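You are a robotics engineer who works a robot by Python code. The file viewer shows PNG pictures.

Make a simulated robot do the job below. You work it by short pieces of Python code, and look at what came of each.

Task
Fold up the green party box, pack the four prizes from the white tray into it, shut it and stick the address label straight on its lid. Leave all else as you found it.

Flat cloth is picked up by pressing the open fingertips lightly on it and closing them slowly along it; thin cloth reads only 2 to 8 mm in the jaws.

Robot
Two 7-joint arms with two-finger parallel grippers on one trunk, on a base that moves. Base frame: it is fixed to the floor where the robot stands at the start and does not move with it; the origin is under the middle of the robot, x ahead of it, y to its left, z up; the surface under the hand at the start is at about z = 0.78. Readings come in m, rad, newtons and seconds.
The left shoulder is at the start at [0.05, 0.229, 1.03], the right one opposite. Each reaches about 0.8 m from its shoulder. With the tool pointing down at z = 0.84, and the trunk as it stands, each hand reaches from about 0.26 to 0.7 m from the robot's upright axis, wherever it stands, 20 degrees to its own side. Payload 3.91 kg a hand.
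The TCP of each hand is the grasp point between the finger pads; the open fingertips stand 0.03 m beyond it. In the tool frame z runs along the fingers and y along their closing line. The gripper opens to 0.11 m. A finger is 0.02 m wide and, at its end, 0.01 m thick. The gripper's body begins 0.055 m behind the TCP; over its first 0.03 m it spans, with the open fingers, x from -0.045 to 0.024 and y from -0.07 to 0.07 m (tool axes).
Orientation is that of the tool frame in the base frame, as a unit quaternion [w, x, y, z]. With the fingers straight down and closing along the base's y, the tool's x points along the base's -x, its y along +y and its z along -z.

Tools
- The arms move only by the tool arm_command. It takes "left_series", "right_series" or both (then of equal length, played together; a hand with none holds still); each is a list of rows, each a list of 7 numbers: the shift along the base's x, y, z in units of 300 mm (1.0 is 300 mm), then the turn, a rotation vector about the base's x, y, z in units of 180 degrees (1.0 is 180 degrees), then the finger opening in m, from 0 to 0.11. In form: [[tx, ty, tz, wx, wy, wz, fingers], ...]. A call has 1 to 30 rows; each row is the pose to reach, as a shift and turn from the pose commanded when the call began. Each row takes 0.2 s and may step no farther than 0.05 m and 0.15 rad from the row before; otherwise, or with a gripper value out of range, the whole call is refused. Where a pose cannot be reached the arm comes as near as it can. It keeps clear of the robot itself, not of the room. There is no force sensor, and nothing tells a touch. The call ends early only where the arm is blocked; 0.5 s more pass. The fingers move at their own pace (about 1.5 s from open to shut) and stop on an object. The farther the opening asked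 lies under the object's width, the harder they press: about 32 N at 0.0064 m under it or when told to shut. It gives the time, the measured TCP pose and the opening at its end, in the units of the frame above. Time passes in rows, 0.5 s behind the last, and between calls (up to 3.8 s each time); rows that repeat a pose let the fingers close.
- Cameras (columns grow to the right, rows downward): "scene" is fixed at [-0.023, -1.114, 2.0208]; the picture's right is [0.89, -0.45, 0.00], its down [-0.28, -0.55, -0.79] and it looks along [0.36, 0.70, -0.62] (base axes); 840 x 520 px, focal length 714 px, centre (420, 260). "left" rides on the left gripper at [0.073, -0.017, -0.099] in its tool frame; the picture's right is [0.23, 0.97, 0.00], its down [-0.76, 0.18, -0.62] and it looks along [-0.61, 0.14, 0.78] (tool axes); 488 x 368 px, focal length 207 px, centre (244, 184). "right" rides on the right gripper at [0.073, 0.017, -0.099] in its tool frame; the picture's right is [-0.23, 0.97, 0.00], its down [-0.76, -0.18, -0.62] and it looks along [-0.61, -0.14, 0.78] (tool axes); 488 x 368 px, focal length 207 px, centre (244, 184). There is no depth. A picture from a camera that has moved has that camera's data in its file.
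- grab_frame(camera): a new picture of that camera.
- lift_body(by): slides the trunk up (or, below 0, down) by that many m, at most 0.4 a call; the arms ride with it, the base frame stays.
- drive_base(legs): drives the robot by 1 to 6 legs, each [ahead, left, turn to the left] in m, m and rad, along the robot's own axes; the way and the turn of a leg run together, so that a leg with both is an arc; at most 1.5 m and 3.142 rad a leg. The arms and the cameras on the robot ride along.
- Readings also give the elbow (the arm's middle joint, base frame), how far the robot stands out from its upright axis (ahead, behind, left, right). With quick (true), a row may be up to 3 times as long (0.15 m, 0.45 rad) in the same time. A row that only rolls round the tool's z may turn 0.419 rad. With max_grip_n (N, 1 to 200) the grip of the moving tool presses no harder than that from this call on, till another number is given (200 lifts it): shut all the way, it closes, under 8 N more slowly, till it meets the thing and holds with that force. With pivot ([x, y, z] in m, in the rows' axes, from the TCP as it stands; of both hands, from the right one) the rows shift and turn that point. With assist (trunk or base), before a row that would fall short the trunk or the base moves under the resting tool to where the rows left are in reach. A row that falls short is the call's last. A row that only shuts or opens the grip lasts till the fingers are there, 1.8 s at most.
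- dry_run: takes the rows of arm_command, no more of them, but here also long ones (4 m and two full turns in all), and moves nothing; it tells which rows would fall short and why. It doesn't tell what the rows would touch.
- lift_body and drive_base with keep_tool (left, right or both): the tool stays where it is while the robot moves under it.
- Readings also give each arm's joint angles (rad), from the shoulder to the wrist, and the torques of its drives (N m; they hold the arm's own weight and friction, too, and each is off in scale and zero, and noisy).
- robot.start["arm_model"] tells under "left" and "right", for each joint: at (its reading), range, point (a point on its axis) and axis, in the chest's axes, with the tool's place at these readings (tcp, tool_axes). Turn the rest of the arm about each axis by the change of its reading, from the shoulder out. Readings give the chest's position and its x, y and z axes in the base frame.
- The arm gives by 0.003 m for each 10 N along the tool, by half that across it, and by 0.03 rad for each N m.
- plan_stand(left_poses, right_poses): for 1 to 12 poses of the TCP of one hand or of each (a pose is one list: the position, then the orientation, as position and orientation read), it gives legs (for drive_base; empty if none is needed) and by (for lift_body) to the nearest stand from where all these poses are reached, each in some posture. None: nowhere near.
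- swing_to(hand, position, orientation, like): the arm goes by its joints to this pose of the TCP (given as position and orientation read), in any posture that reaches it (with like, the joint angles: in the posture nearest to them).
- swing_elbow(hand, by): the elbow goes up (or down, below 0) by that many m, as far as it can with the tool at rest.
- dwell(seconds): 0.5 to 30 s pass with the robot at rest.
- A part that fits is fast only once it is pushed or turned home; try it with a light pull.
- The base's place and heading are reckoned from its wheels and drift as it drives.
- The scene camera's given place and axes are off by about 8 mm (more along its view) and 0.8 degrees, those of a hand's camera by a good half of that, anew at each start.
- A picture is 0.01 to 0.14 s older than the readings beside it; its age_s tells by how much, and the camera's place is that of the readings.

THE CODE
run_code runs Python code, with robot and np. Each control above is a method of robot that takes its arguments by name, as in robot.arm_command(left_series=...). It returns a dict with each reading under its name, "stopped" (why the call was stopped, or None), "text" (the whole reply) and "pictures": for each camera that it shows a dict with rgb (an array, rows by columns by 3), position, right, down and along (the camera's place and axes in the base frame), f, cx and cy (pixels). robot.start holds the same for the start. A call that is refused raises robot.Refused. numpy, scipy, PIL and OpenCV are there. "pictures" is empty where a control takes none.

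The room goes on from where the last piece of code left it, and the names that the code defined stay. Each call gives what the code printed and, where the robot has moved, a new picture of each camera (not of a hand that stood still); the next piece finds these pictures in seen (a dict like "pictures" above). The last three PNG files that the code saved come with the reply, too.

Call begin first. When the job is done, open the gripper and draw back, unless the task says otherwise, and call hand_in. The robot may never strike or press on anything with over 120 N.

Request:
begin()

```text
The code runs in /workdir/runs/start0.
t: 0.0
left_position: [0.2957, 0.4358, 1.0939]
left_orientation: [0.001, -0.001, 1.0, 0.0]
left_grip_width: 0.11
left_joint angles: [0.311, 2.049, 0.166, 1.803, 2.164, -1.906, 0.3]
left_joint torques: [3.84, 7.91, 6.05, -3.34, 0.07, -0.1, 0.19]
left_elbow: [0.0253, 0.5021, 1.1746]
right_position: [0.4135, 0.0532, 1.065]
right_orientation: [0.0, 0.0, 1.0, 0.001]
right_grip_width: 0.1098
right_joint angles: [1.859, -0.003, -1.185, 1.286, -1.381, 2.009, -1.752]
right_joint torques: [12.08, 1.0, 5.32, -0.92, 0.01, 0.02, -0.06]
right_elbow: [0.3461, -0.2097, 1.1263]
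trunk travel left (down, up): [-0.25, 0.253]
robot x, y, heading: [0.0022, 0.0034, 0.0]
stands out: [0.458, 0.295, 0.571, 0.295]
chest position: [-0.0004, -0.0001, 1.0303]
chest axes: [[1.0, 0.0, 0.0], [0.0, 1.0, 0.0], [0.0, 0.0, 1.0]]
at 0 s; pictures: scene, right, left
```

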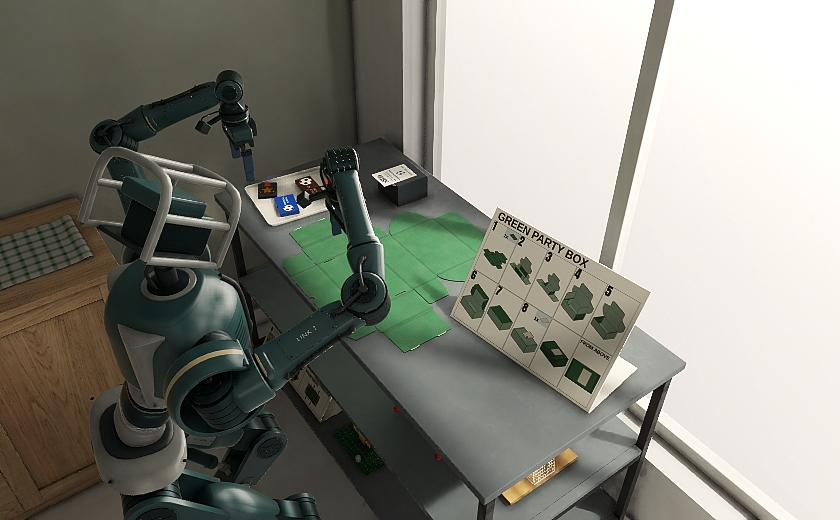

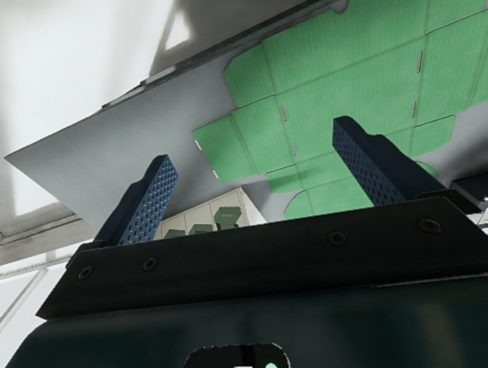

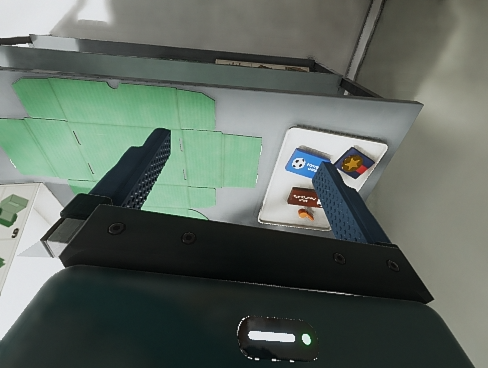

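```python
from PIL import Image
import cv2, json
S=robot.start
print(S.keys())
for k,v in S['pictures'].items():
    print(k,{a:(b if a!='rgb' else b.shape) for a,b in v.items()})
print(S['arm_model'])
im=Image.fromarray(S['pictures']['scene']['rgb'])
im.crop((440,195,670,420)).resize((1380,1350),Image.LANCZOS).save('a.png')
im.crop((230,130,510,370)).resize((1400,1200),Image.LANCZOS).save('b.png')
```

```text
dict_keys(['stopped', 'text', 't', 'left_position', 'left_orientation', 'left_grip_width', 'left_joint angles', 'left_joint torques', 'left_elbow', 'right_position', 'right_orientation', 'right_grip_width', 'right_joint angles', 'right_joint torques', 'right_elbow', 'trunk travel left (down, up)', 'robot x, y, heading', 'stands out', 'chest position', 'chest axes', 'pictures', 'arm_model'])
scene {'position': array([-0.023 , -1.114 ,  2.0208]), 'right': array([ 0.8908, -0.4544,  0.    ]), 'down': array([-0.2805, -0.5498, -0.7868]), 'along': array([ 0.3575,  0.7009, -0.6172]), 'f': 714.3, 'cx': 420.0, 'cy': 260.0, 'age_s': 0.04, 'rgb': (520, 840, 3)}
right {'position': array([0.3399, 0.0694, 1.1634]), 'right': array([ 2.286e-01,  9.735e-01, -4.000e-04]), 'down': array([ 0.7618, -0.1786,  0.6226]), 'along': array([ 0.6061, -0.1426, -0.7825]), 'f': 206.7, 'cx': 244.0, 'cy': 184.0, 'age_s': 0.045, 'rgb': (368, 488, 3)}
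left {'position': array([0.2224, 0.4183, 1.1935]), 'right': array([-0.2249,  0.9743,  0.002 ]), 'down': array([0.7622, 0.1746, 0.6234]), 'along': array([ 0.6071,  0.1417, -0.782 ]), 'f': 206.7, 'cx': 244.0, 'cy': 184.0, 'age_s': 0.037, 'rgb': (368, 488, 3)}
{'left': {'at': [0.31015, 2.04902, 0.16616, 1.80327, 2.16386, -1.90503, 0.2995], 'range': [[-1.15192, 2.96706], [-0.40143, 2.56563], [-2.56563, 2.56563], [0.03491, 2.51327], [-2.86234, 2.86234], [-2.00713, 2.00713], [-3.00197, 3.00197]], 'point': [[0.05, 0.1646, 0.0], [0.05, 0.229, 0.0], [0.0369, 0.3116, 0.0408], [0.0243, 0.5027, 0.1447], [0.1124, 0.4929, 0.1867], [0.2965, 0.436, 0.2536], [0.2965, 0.436, 0.1986]], 'axis': [[0.0, -1.0, 0.0], [0.9523, 0.0, 0.3052], [0.1404, -0.8879, -0.4382], [0.4248, 0.4538, -0.7833], [-0.9026, 0.2787, -0.3281], [-0.295, -0.9555, 0.0], [0.0, 0.0, 1.0]], 'slides': [False, False, False, False, False, False, False], 'tcp': [0.2965, 0.436, 0.0636], 'tool_axes': [[-1.0, 0.0, 0.0], [0.0, 1.0, 0.0], [0.0, 0.0, -1.0]]}, 'right': {'at': [1.85878, -0.00349, -1.1856, 1.28648, -1.37986, 2.00922, -1.75214], 'range': [[-1.15192, 2.96706], [-0.40143, 2.56563], [-2.56563, 2.56563], [0.03491, 2.51327], [-2.86234, 2.86234], [-2.00713, 2.00713], [-3.00197, 3.00197]], 'point': [[0.05, -0.1646, 0.0], [0.05, -0.229, 0.0], [0.1392, -0.2287, 0.0264], [0.345, -0.2094, 0.0952], [0.3798, -0.129, 0.1394], [0.4131, 0.0526, 0.226], [0.4131, 0.0526, 0.171]], 'axis': [[0.0, -1.0, 0.0], [0.284, 0.0, -0.9588], [0.9588, 0.0034, 0.284], [-0.2619, -0.3757, 0.889], [0.1635, 0.8905, 0.4245], [-0.9835, 0.1807, 0.0], [0.0, 0.0, -1.0]], 'slides': [False, False, False, False, False, False, False], 'tcp': [0.4131, 0.0526, 0.036], 'tool_axes': [[-1.0, 0.0002, 0.0], [0.0002, 1.0, 0.0], [0.0, 0.0, -1.0]]}}
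at 0 s; pictures: a.png, b.png
```

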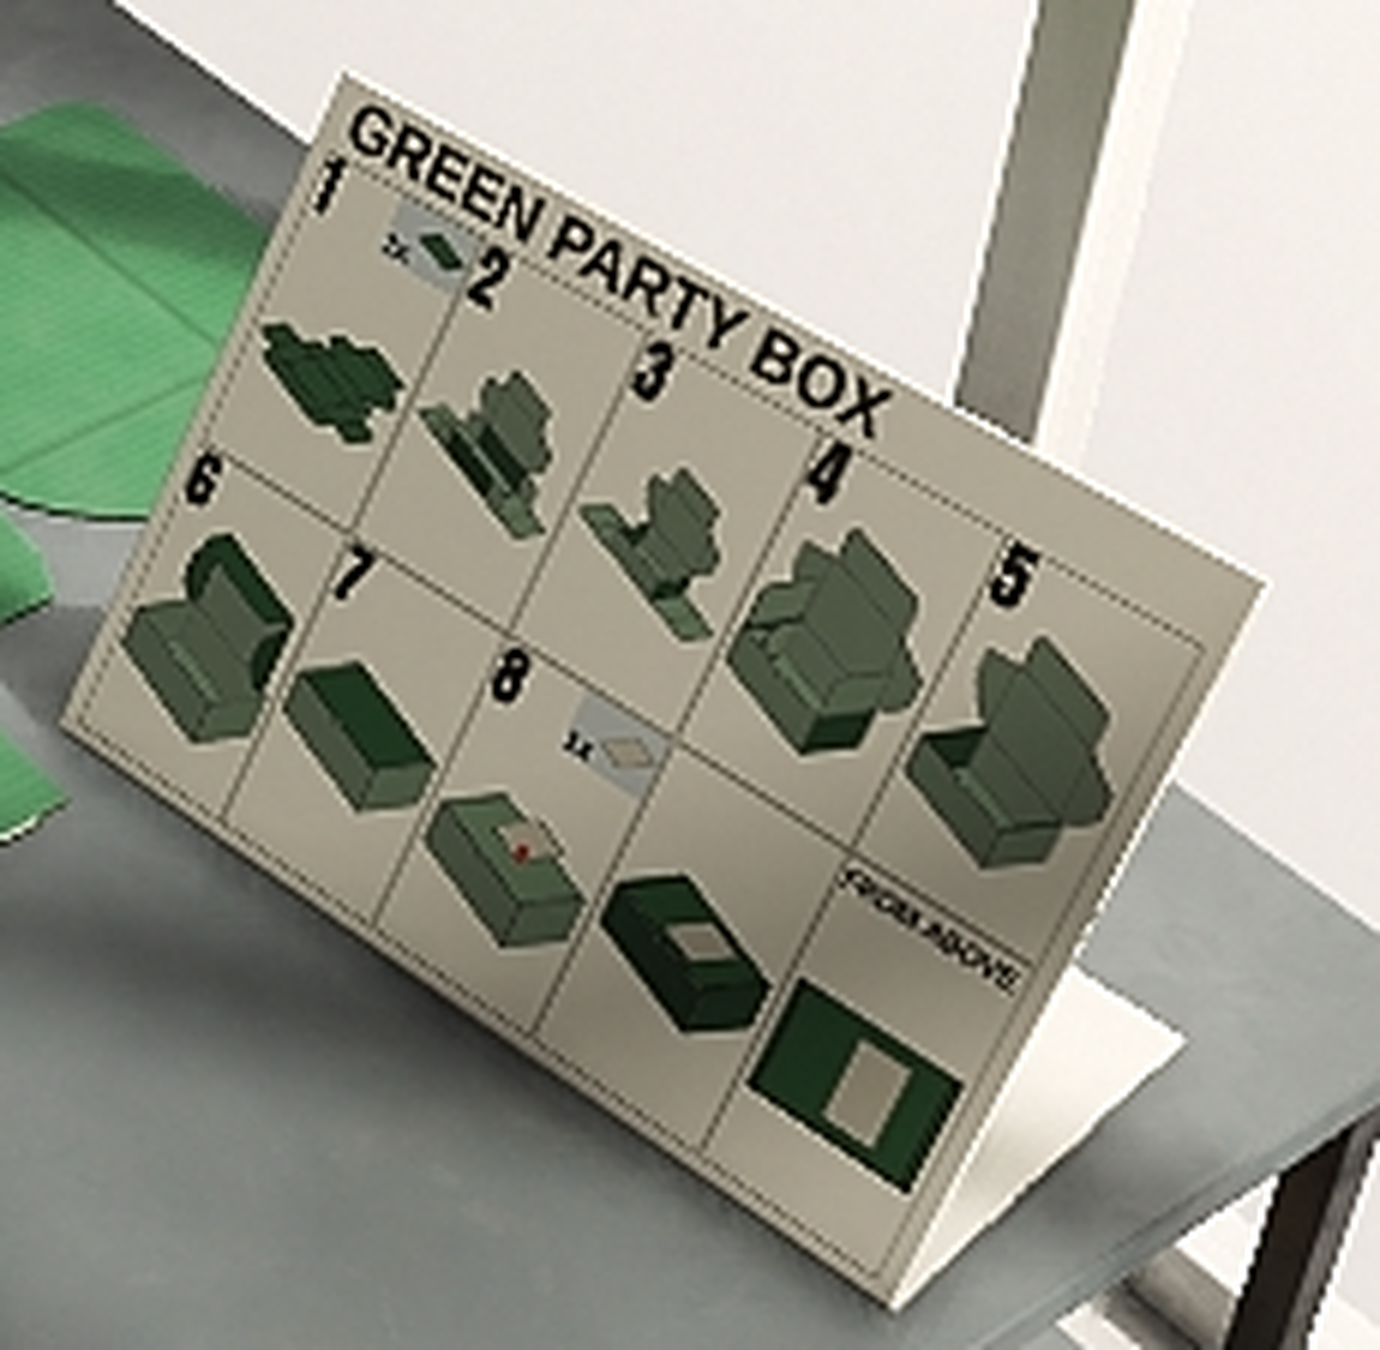

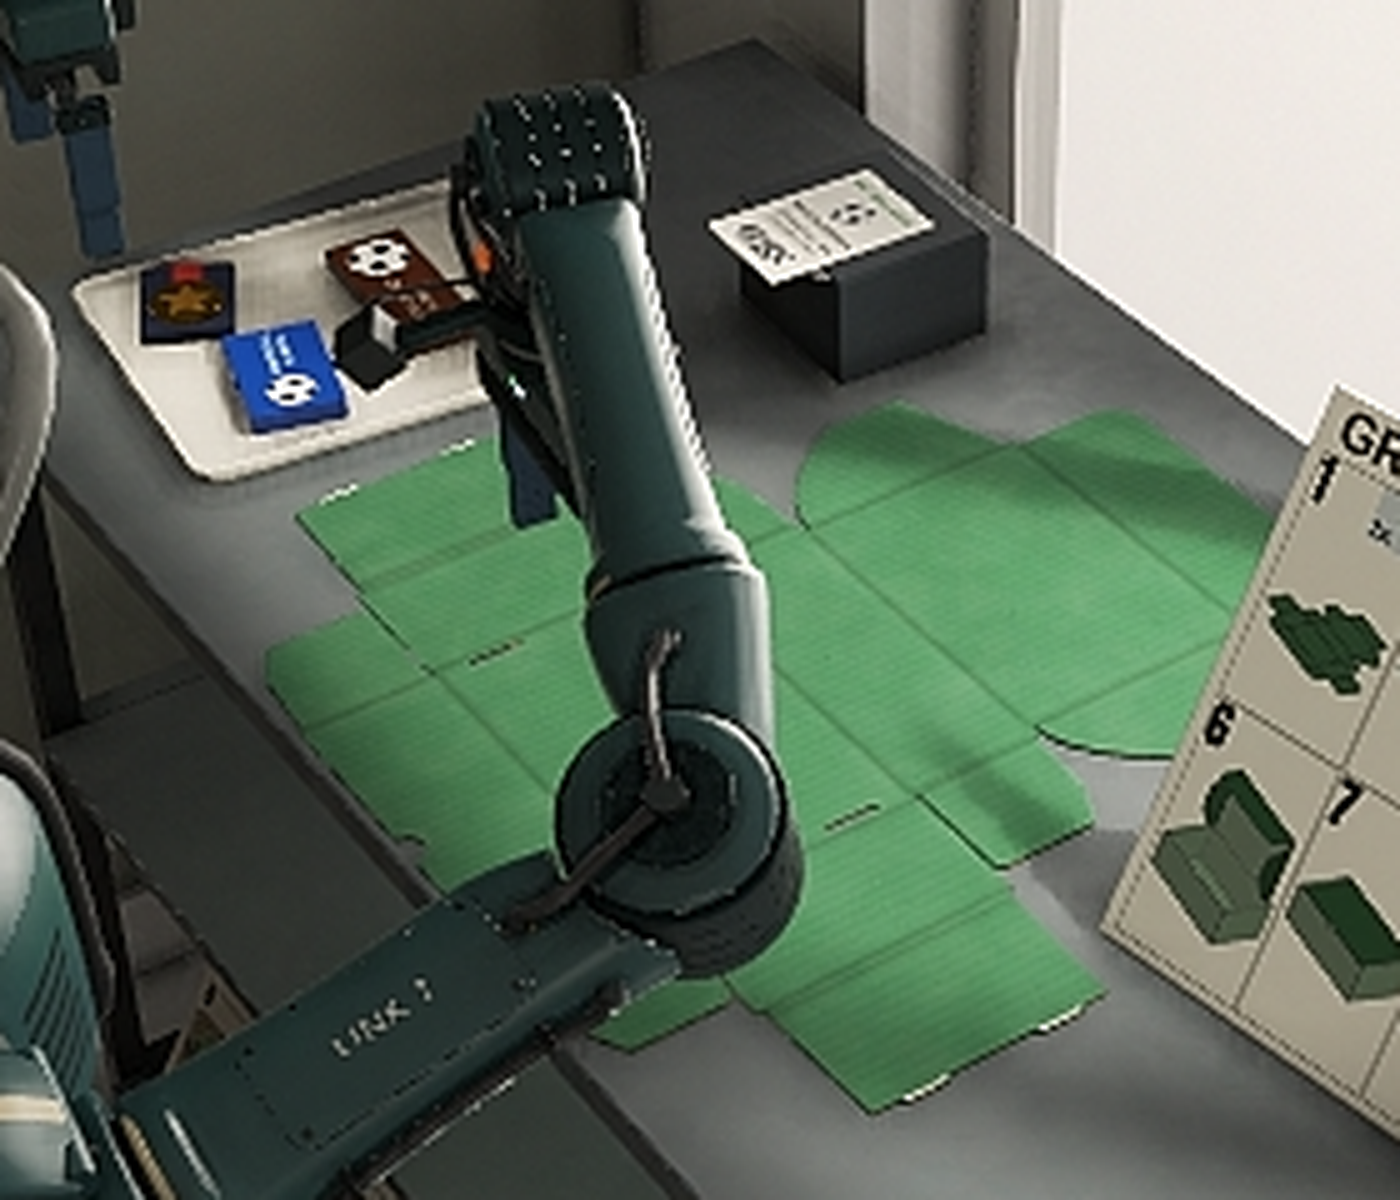

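```python
from scipy.spatial.transform import Rotation as Rot, Slerp
from PIL import ImageDraw
ST={'r':S}
def q2R(q): return Rot.from_quat([q[1],q[2],q[3],q[0]])
def R2q(R):
    q=R.as_quat(); return [q[3],q[0],q[1],q[2]]
CMD={h:[np.array(S[h+'_position']),q2R(S[h+'_orientation']),0.11] for h in('left','right')}
def sync(r=None,hands=('left','right')):
    r=r or ST['r']
    for h in hands:
        CMD[h][0]=np.array(r[h+'_position']);CMD[h][1]=q2R(r[h+'_orientation'])
def RT(z,y):
    z=np.array(z,float);z/=np.linalg.norm(z);y=np.array(y,float);y=y-z*(y@z);y/=np.linalg.norm(y)
    return Rot.from_matrix(np.c_[np.cross(y,z),y,z])
DOWN=RT([0,0,-1],[0,1,0])
def rz(d): return Rot.from_euler('z',d,degrees=True)
def rx(d): return Rot.from_euler('x',d,degrees=True)
def ry(d): return Rot.from_euler('y',d,degrees=True)
def show(r=None):
    r=r or ST['r']
    for h in('left','right'):
        R=q2R(r[h+'_orientation']).as_matrix()
        print(h,np.round(r[h+'_position'],4),'z',np.round(R[:,2],3),'y',np.round(R[:,1],3),'g',r[h+'_grip_width'],'err',np.round((np.array(r[h+'_position'])-CMD[h][0])*1000,1),'elb',np.round(r[h+'_elbow'],2),'q',np.round(r[h+'_joint angles'],2))
    print('t',r['t'],'stopped',r['stopped'],'chest',r['chest position'])
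def seg_n(a,b,sp,sr):
    return max(1,int(np.ceil(np.linalg.norm(b[0]-a[0])/sp-1e-6)),int(np.ceil((b[1]*a[1].inv()).magnitude()/sr-1e-6)))
def interp(a,b,n):
    dv=(b[1]*a[1].inv()).as_rotvec()
    return [[a[0]+(b[0]-a[0])*k/n,Rot.from_rotvec(dv*k/n)*a[1],a[2]+(b[2]-a[2])*k/n] for k in range(1,n+1)]
def fill(w,prev):
    w=list(w)+[None]*(3-len(w))
    return [prev[0] if w[0] is None else np.array(w[0],float),prev[1] if w[1] is None else w[1],prev[2] if w[2] is None else w[2]]
def plan(L,Rr,sp,sr):
    W={h:w for h,w in(('left',L),('right',Rr)) if w is not None}
    n=max(len(w) for w in W.values())
    out={h:[] for h in W};prev={h:CMD[h] for h in W}
    for i in range(n):
        nx={h:(fill(W[h][i],prev[h]) if i<len(W[h]) else prev[h]) for h in W}
        m=max(seg_n(prev[h],nx[h],sp,sr) for h in W)
        for h in W: out[h]+=interp(prev[h],nx[h],m)
        prev=nx
    return out
def rows(h,ps):
    p0,R0,_=CMD[h]
    return [[*map(float,(p-p0)/0.3),*map(float,(R*R0.inv()).as_rotvec()/np.pi),float(np.clip(g,0,0.11))] for p,R,g in ps]
def go(L=None,R=None,sp=0.04,sr=0.13,quiet=False,**kw):
    P=plan(L,R,sp,sr);n=len(next(iter(P.values())));i=0
    while i<n:
        m=min(30,n-i)
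        while any((P[h][i+k][1]*CMD[h][1].inv()).magnitude()>2.9 for h in P for k in range(m)): m-=1
        r=robot.arm_command(**{h+'_series':rows(h,P[h][i:i+m]) for h in P},**kw)
        ST['r']=r
        for h in P: CMD[h]=list(P[h][i+m-1])
        i+=m
        if r['stopped']:
            print('STOPPED',r['stopped']);print(r['text'][:900]);show(r);raise RuntimeError('stopped')
    if not quiet: show(r)
    return r
def dry(L=None,R=None):
    P=plan(L,R,10,2.5)
    r=robot.dry_run(**{h+'_series':rows(h,P[h]) for h in P});print(r['text']);return r
def proj(c,P):
    d=np.atleast_2d(P)-c['position'];z=d@c['along']
    return np.c_[c['cx']+c['f']*(d@c['right'])/z,c['cy']+c['f']*(d@c['down'])/z]
def ray(c,u,v):
    d=c['along']+c['right']*(u-c['cx'])/c['f']+c['down']*(v-c['cy'])/c['f'];return d/np.linalg.norm(d)
def bp(c,u,v,z=0.78):
    d=ray(c,u,v);return c['position']+d*(z-c['position'][2])/d[2]
def grab(n): return robot.grab_frame(camera=n)['pictures'][n]
def ortho(c,x0,x1,y0,y1,z=0.78,res=0.0007,grid=0.05):
    xs=np.arange(x1,x0,-res);ys=np.arange(y1,y0,-res)
    X,Y=np.meshgrid(xs,ys,indexing='ij');P=np.c_[X.ravel(),Y.ravel(),np.full(X.size,z)]
    uv=proj(c,P).astype(np.float32)-0.5; uv[((P-c['position'])@c['along'])<0]=-10
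    o=cv2.remap(c['rgb'],uv[:,0].reshape(X.shape),uv[:,1].reshape(X.shape),cv2.INTER_CUBIC)
    im=Image.fromarray(o);d=ImageDraw.Draw(im)
    if grid:
        for x in np.arange(np.ceil(x0/grid)*grid,x1,grid):
            d.text((2,(x1-x)/res-5),'%.2f'%x,fill=(255,0,0))
            for y in np.arange(np.ceil(y0/grid)*grid,y1,grid):
                u,v=(y1-y)/res,(x1-x)/res;d.line((u-3,v,u+3,v),fill=(255,0,0));d.line((u,v-3,u,v+3),fill=(255,0,0))
        for y in np.arange(np.ceil(y0/grid)*grid,y1,grid): d.text(((y1-y)/res-10,2),'%.2f'%y,fill=(255,0,0))
    return im
def zoom(c,box=None,s=3,rot=False):
    im=Image.fromarray(c['rgb'])
    if box: im=im.crop(box)
    im=im.resize((int(im.width*s),int(im.height*s)),Image.BICUBIC)
    return im.rotate(180) if rot else im
dry(R=[([0.33,-0.35,1.10],DOWN)])
r=go(R=[([0.33,-0.35,1.10],DOWN)])
print(r['text'])
c=grab('scene');ortho(c,0.2,0.9,-0.35,0.7).save('a.png')
```

```text
every row is in reach
left [0.2958 0.4359 1.0939] z [ 0.002  0.    -1.   ] y [-0.002  1.    -0.   ] g 0.11 err [0.1 0.1 0. ] elb [0.03 0.5  1.17] q [ 0.31  2.05  0.16  1.8   2.16 -1.9   0.3 ]
right [ 0.3284 -0.352   1.1008] z [ 0.     0.004 -1.   ] y [0.    1.    0.004] g 0.1098 err [-1.6 -2.   0.8] elb [ 0.11 -0.51  1.15] q [ 2.74  1.18 -2.09  1.84 -0.99  2.01 -2.46]
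t 2.7 stopped None chest [-0.001, -0.0008, 1.0306]
t: 2.7
left_position: [0.2958, 0.4359, 1.0939]
left_orientation: [0.001, -0.001, 1.0, 0.0]
left_grip_width: 0.11
left_joint angles: [0.311, 2.047, 0.164, 1.805, 2.162, -1.904, 0.3]
left_joint torques: [4.21, 7.55, 5.91, -3.06, 0.03, -0.03, 0.2]
left_elbow: [0.0253, 0.5021, 1.1746]
right_position: [0.3284, -0.352, 1.1008]
right_orientation: [0.0, 0.0, 1.0, 0.002]
right_grip_width: 0.1098
right_joint angles: [2.744, 1.175, -2.091, 1.845, -0.993, 2.011, -2.456]
right_joint torques: [5.61, -9.23, 5.07, -2.3, -0.05, 0.12, -0.02]
right_elbow: [0.1121, -0.5088, 1.1525]
right joints allow a turn about the tool's z of: [5.411, -0.524]
trunk travel left (down, up): [-0.25, 0.253]
robot x, y, heading: [0.0022, 0.0034, 0.0]
stands out: [0.377, 0.295, 0.571, 0.577]
chest position: [-0.001, -0.0008, 1.0306]
chest axes: [[1.0, 0.0001, -0.0002], [-0.0001, 1.0, -0.0001], [0.0002, 0.0001, 1.0]]
at 3 s; pictures: scene, right, a.png
```

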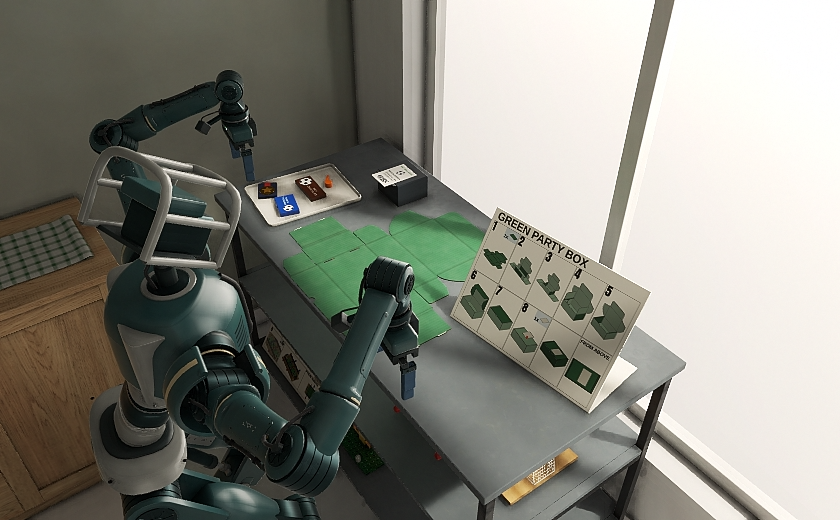

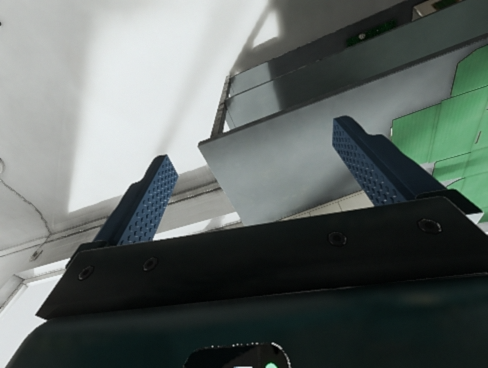

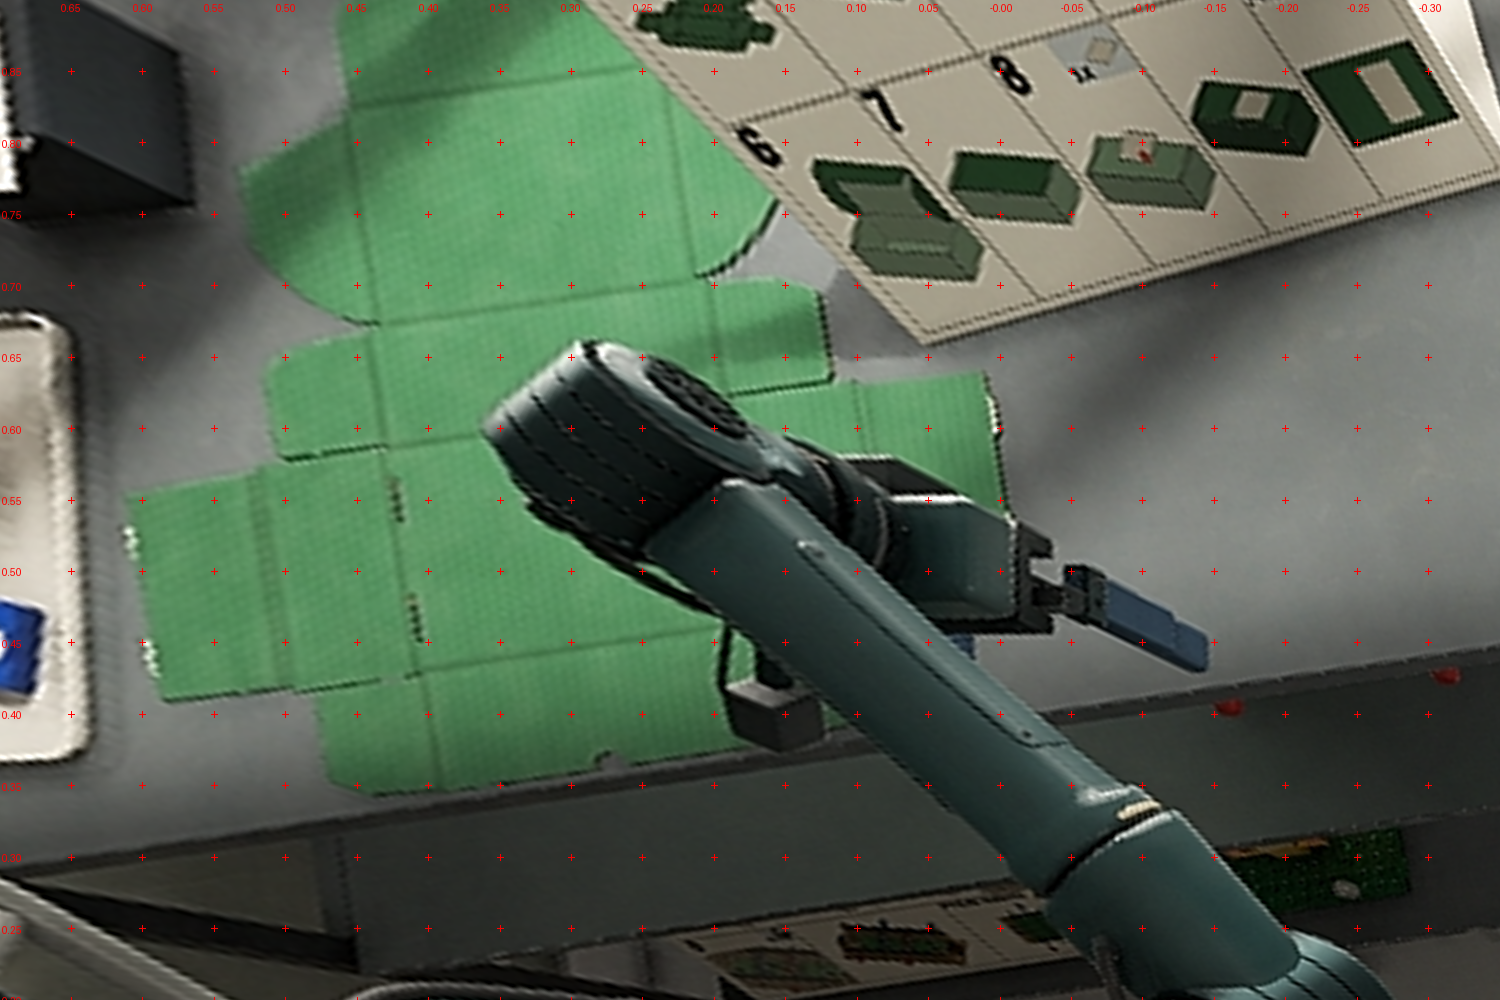

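```python
c=seen['scene']
for uv in [(30,518),(120,470),(75,495)]: print(uv,bp(c,*uv,0))
for z in (0.7,0.8,0.9,1.0):
    print(z,[np.round(bp(c,*uv,z),2) for uv in [(78,198),(0,222),(0,318),(105,275)]])
for uv in [(215,195),(383,138),(686,363),(485,503),(451,316),(588,412),(637,369)]: print(uv,bp(c,*uv,0.78))
zoom(c,(0,150,420,520),3).save('a.png')
zoom(c,(230,130,510,370),5).save('b.png')
```

```text
(30, 518) [-0.53903955  0.56833709  0.        ]
(120, 470) [-0.25899935  0.62480177  0.        ]
(75, 495) [-0.40367777  0.59179122  0.        ]
0.7 [array([-0.13,  1.21,  0.7 ]), array([-0.37,  1.18,  0.7 ]), array([-0.39,  0.68,  0.7 ]), array([-0.11,  0.74,  0.7 ])]
0.8 [array([-0.12,  1.03,  0.8 ]), array([-0.34,  1.  ,  0.8 ]), array([-0.36,  0.54,  0.8 ]), array([-0.1,  0.6,  0.8])]
0.9 [array([-0.11,  0.86,  0.9 ]), array([-0.32,  0.83,  0.9 ]), array([-0.33,  0.41,  0.9 ]), array([-0.1 ,  0.46,  0.9 ])]
1.0 [array([-0.11,  0.68,  1.  ]), array([-0.29,  0.66,  1.  ]), array([-0.31,  0.27,  1.  ]), array([-0.09,  0.32,  1.  ])]
(215, 195) [0.26666378 0.89033033 0.78      ]
(383, 138) [0.90028342 0.98906908 0.78      ]
(686, 363) [ 1.07876075 -0.34572362  0.78      ]
(485, 503) [ 0.45816363 -0.45142005  0.78      ]
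(451, 316) [0.66087118 0.05221515 0.78      ]
(588, 412) [ 0.7792736  -0.35962757  0.78      ]
(637, 369) [ 0.96207594 -0.30792244  0.78      ]
at 3 s; pictures: a.png, b.png
```

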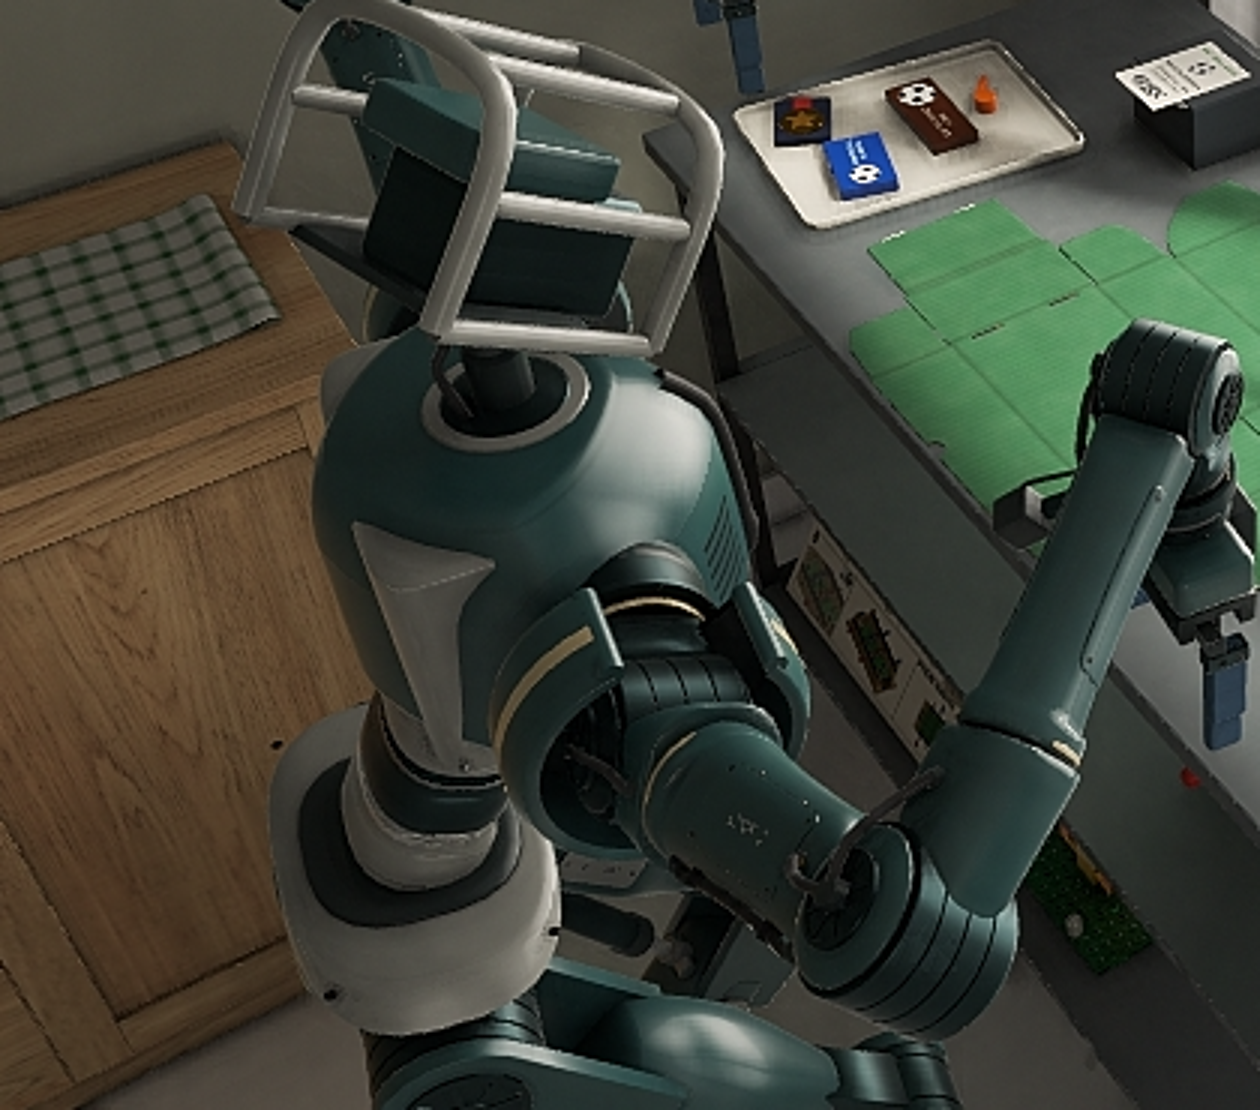

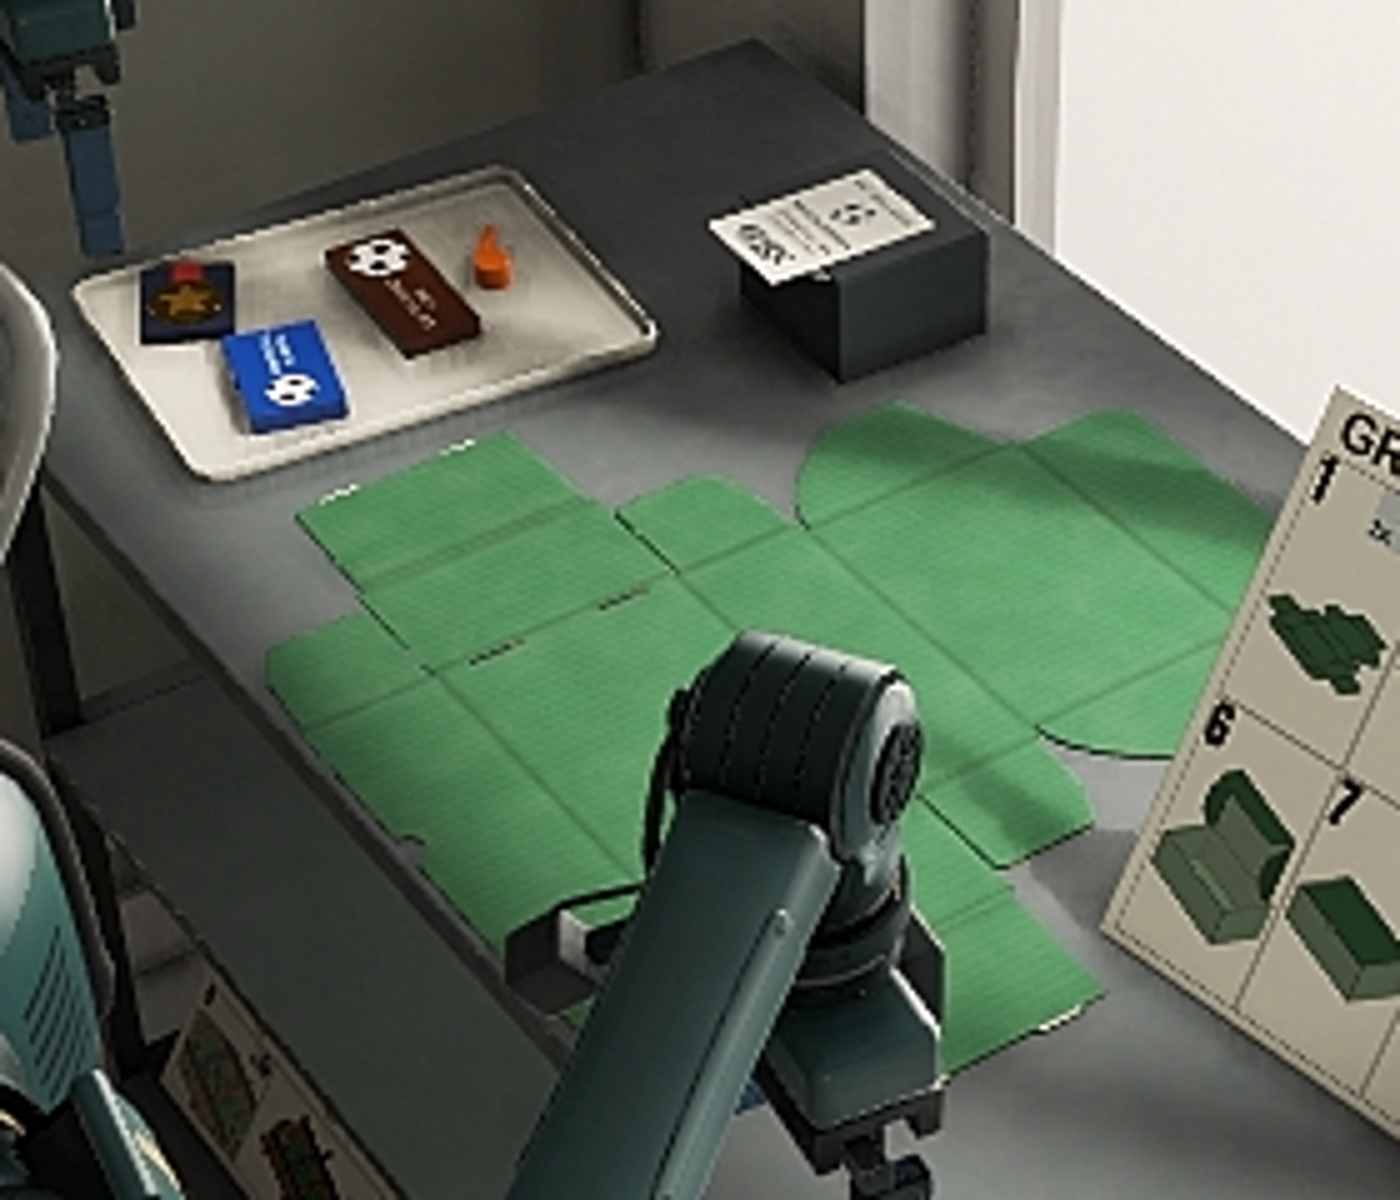

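```python
src=np.float32([[497.3,207],[651.2,292.3],[589,413.5],[450.3,315]])
H=cv2.getPerspectiveTransform(src,np.float32([[0,0],[1500,0],[1500,1050],[0,1050]]))
Image.fromarray(cv2.warpPerspective(c['rgb'],H,(1500,1050),flags=cv2.INTER_CUBIC)).save('a.png')
Rv=rz(16)*ry(-40)*DOWN
print(Rv.as_matrix())
dry(R=[([0.45,-0.2,1.05],Rv),([0.60,-0.13,0.97],Rv)])
```

```text
[[-7.36369181e-01 -2.75637356e-01  6.17887108e-01]
 [-2.11150465e-01  9.61261696e-01  1.77176277e-01]
 [-6.42787610e-01 -1.38777878e-17 -7.66044443e-01]]
every row is in reach
at 3 s; pictures: scene, a.png
```

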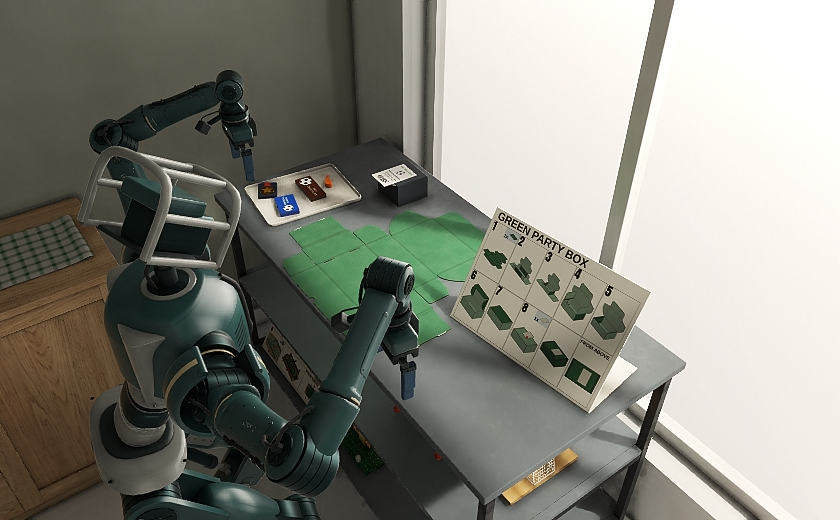

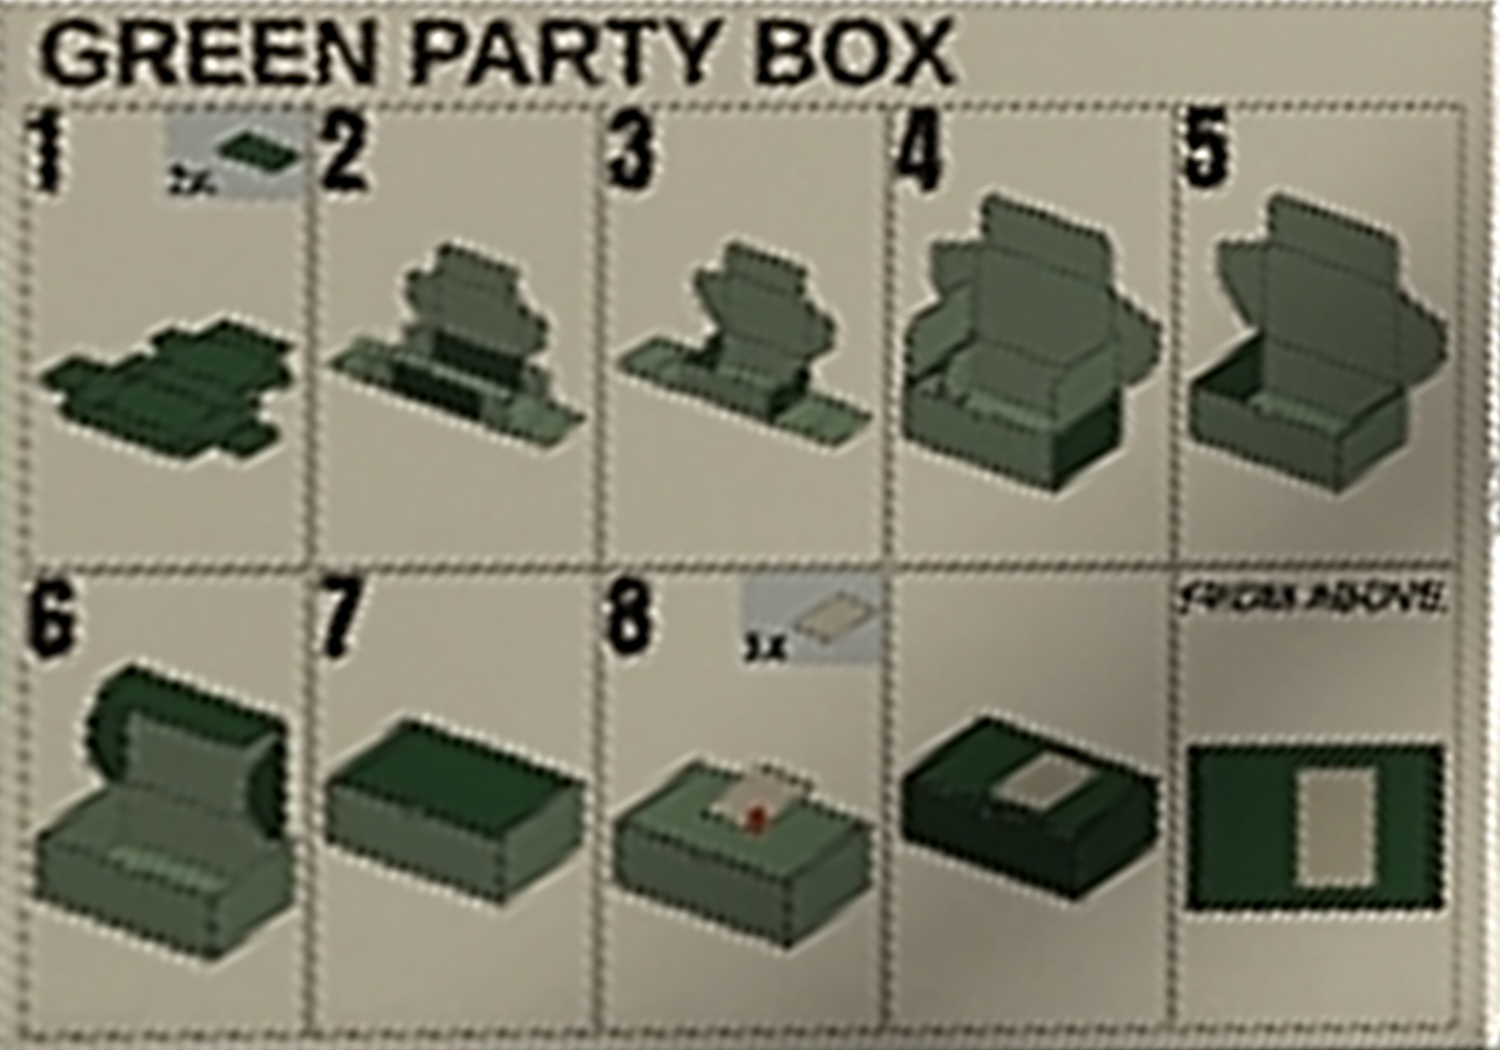

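```python
r=go(R=[([0.45,-0.2,1.05],Rv),([0.60,-0.13,0.97],Rv)])
c=grab('right');zoom(c,(0,0,488,260),3,True).save('a.png');CARD1=c
r=go(R=[([0.655,-0.27,0.93],Rv)])
c=grab('right');zoom(c,(0,0,488,260),3,True).save('b.png');CARD2=c
r=go(R=[([0.45,-0.2,1.05],Rv)])
```

```text
left [0.2956 0.4358 1.0941] z [ 0.002  0.    -1.   ] y [-0.002  1.    -0.   ] g 0.11 err [-0.1  0.   0.2] elb [0.02 0.5  1.18] q [ 0.31  2.05  0.17  1.8   2.17 -1.91  0.3 ]
right [ 0.5997 -0.1307  0.971 ] z [ 0.617  0.176 -0.767] y [-0.276  0.961 -0.001] g 0.1098 err [-0.3 -0.7  1. ] elb [ 0.28 -0.38  1.16] q [ 2.11  0.59 -2.04  1.64 -1.65  0.88 -2.29]
t 5.4 stopped None chest [0.0001, -0.0001, 1.0287]
left [0.2956 0.4359 1.0939] z [ 0.002  0.    -1.   ] y [-0.002  1.    -0.   ] g 0.11 err [-0.1  0.1  0. ] elb [0.03 0.5  1.18] q [ 0.31  2.05  0.16  1.8   2.16 -1.9   0.3 ]
right [ 0.6534 -0.271   0.9298] z [ 0.616  0.178 -0.767] y [-0.276  0.961  0.001] g 0.1098 err [-1.6 -1.  -0.2] elb [ 0.27 -0.43  1.11] q [ 1.95  0.78 -2.04  1.39 -1.5   0.77 -2.79]
t 6.6 stopped None chest [-0.0003, 0.0003, 1.0304]
left [0.2959 0.4358 1.0939] z [ 0.002  0.    -1.   ] y [-0.002  1.    -0.   ] g 0.11 err [0.2 0.  0. ] elb [0.02 0.5  1.17] q [ 0.31  2.05  0.17  1.8   2.17 -1.91  0.3 ]
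right [ 0.4496 -0.2026  1.0501] z [ 0.619  0.171 -0.766] y [-0.271  0.963 -0.004] g 0.1098 err [-0.4 -2.6  0.1] elb [ 0.17 -0.48  1.16] q [ 2.44  1.02 -1.96  2.14 -1.52  1.18 -2.28]
t 8.5 stopped None chest [0.0, 0.0003, 1.0282]
at 8 s; pictures: scene, right, a.png, b.png
```

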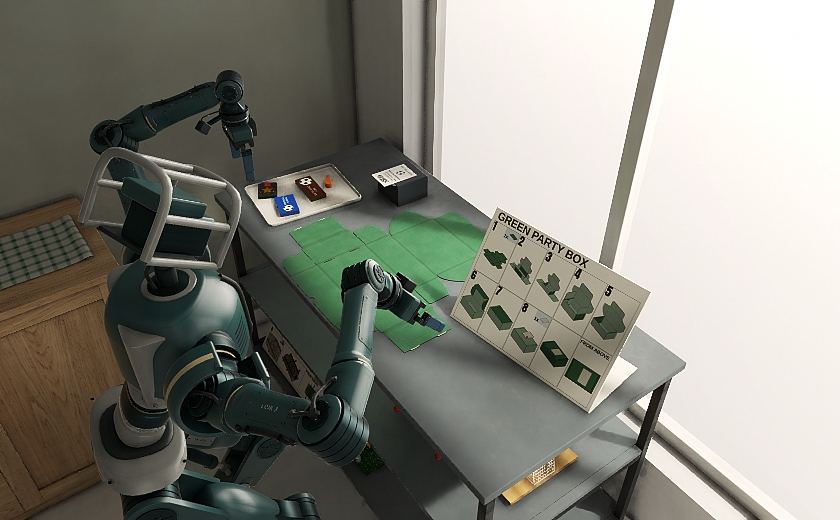

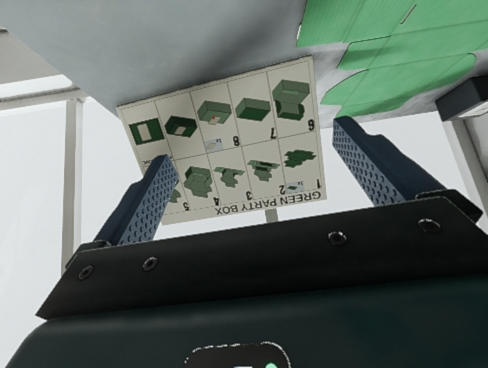

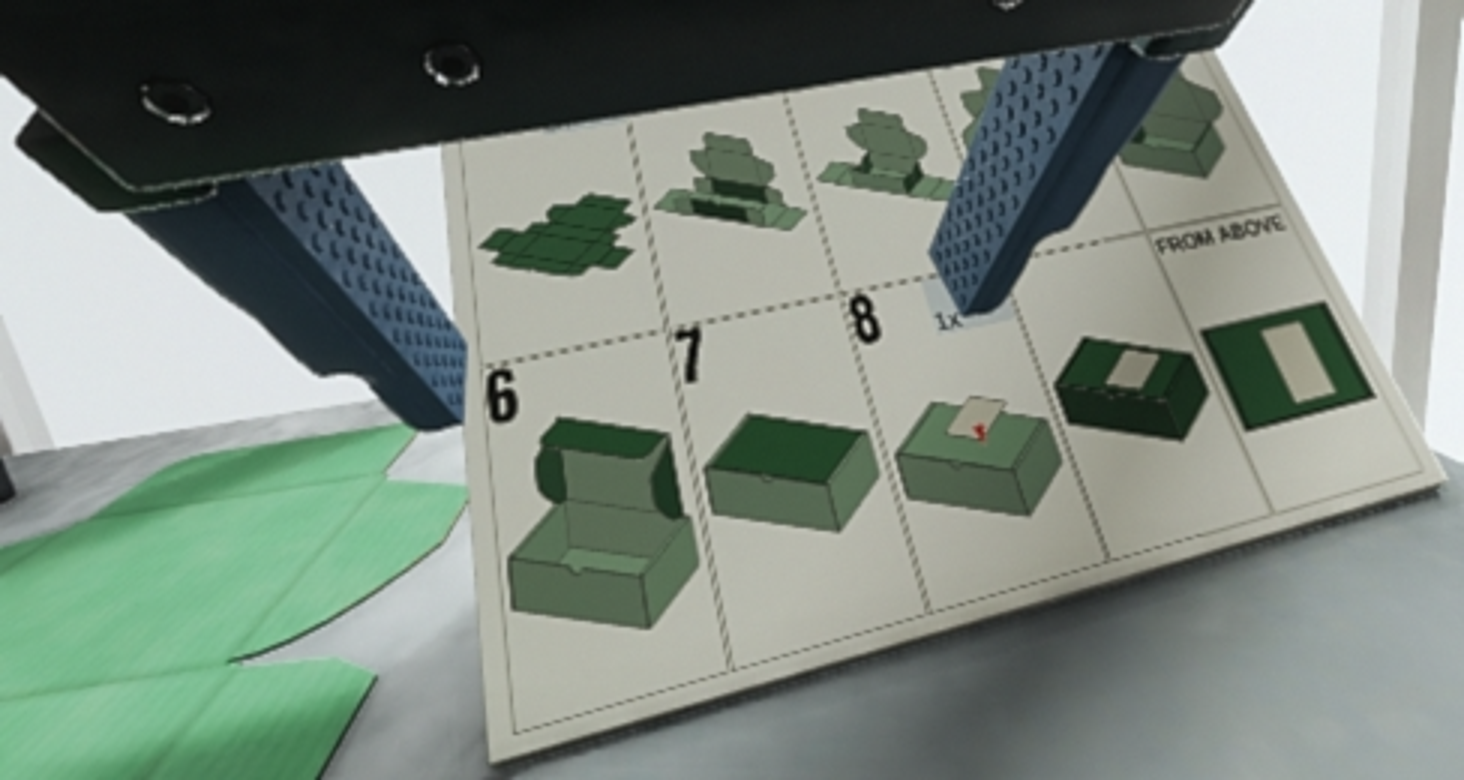

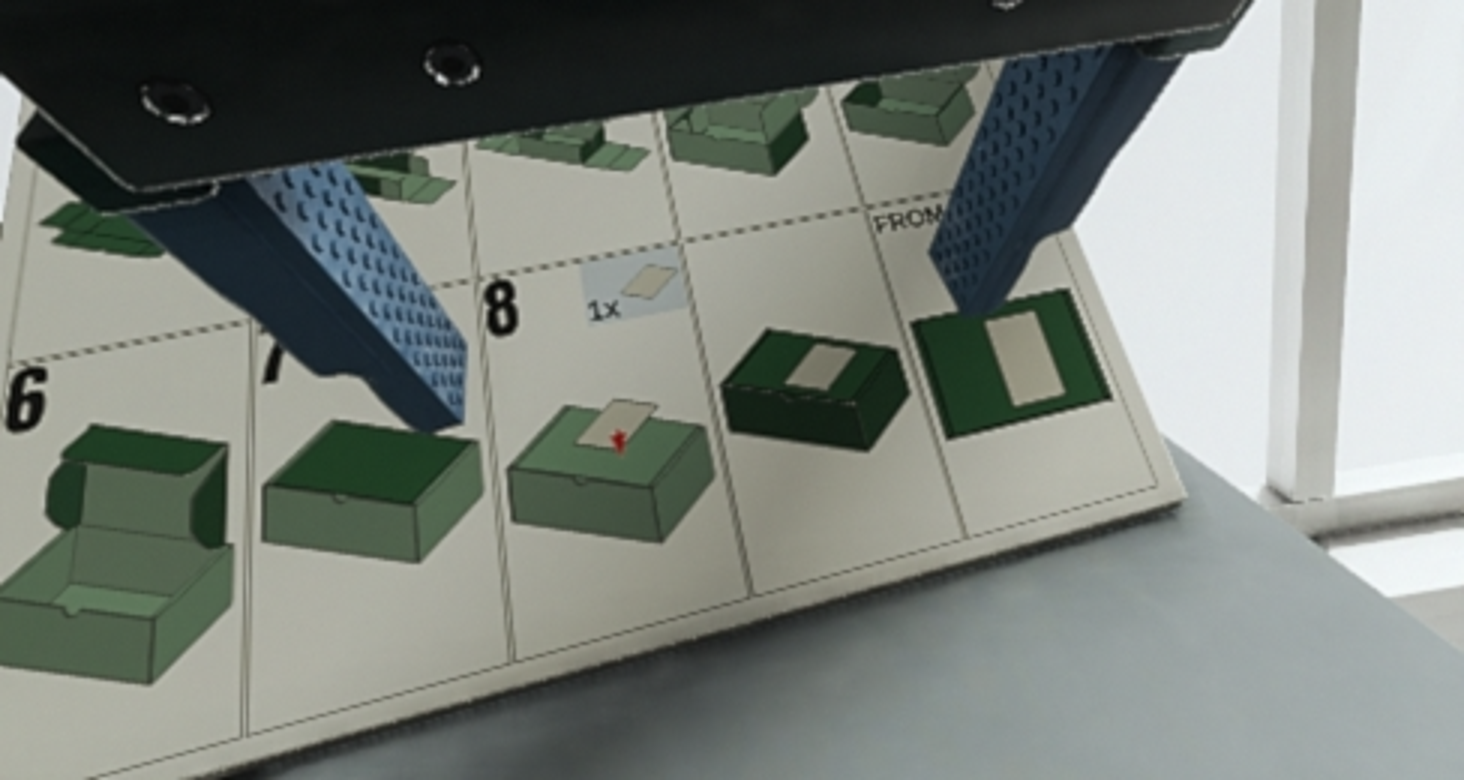

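```python
r=robot.drive_base(legs=[[0,0,0.143],[0.02,0.207,0]]);ST['r']=r;sync();print(r['text'])
```

```text
t: 11.6
left_position: [0.2197, 0.6802, 1.0945]
left_orientation: [0.0, -0.072, 0.997, 0.0]
left_grip_width: 0.11
left_joint angles: [0.307, 2.053, 0.169, 1.799, 2.166, -1.906, 0.298]
left_joint torques: [3.7, 8.31, 6.14, -3.23, 0.05, -0.07, 0.19]
left_elbow: [-0.0581, 0.7067, 1.1714]
right_position: [0.4625, 0.0727, 1.0499]
right_orientation: [0.333, -0.196, 0.92, 0.069]
right_grip_width: 0.1098
right_joint angles: [2.44, 1.023, -1.962, 2.14, -1.524, 1.173, -2.281]
right_joint torques: [7.57, -4.71, 5.43, -3.08, -0.37, -0.44, -0.11]
right_elbow: [0.2278, -0.2476, 1.1602]
trunk travel left (down, up): [-0.249, 0.254]
robot x, y, heading: [-0.0111, 0.2082, 0.149]
stands out: [0.493, 0.295, 0.57, 0.551]
chest position: [-0.0112, 0.2078, 1.0284]
chest axes: [[0.9896, 0.1437, -0.0001], [-0.1437, 0.9896, 0.0003], [0.0001, -0.0003, 1.0]]
at 12 s; pictures: scene, right, left
```

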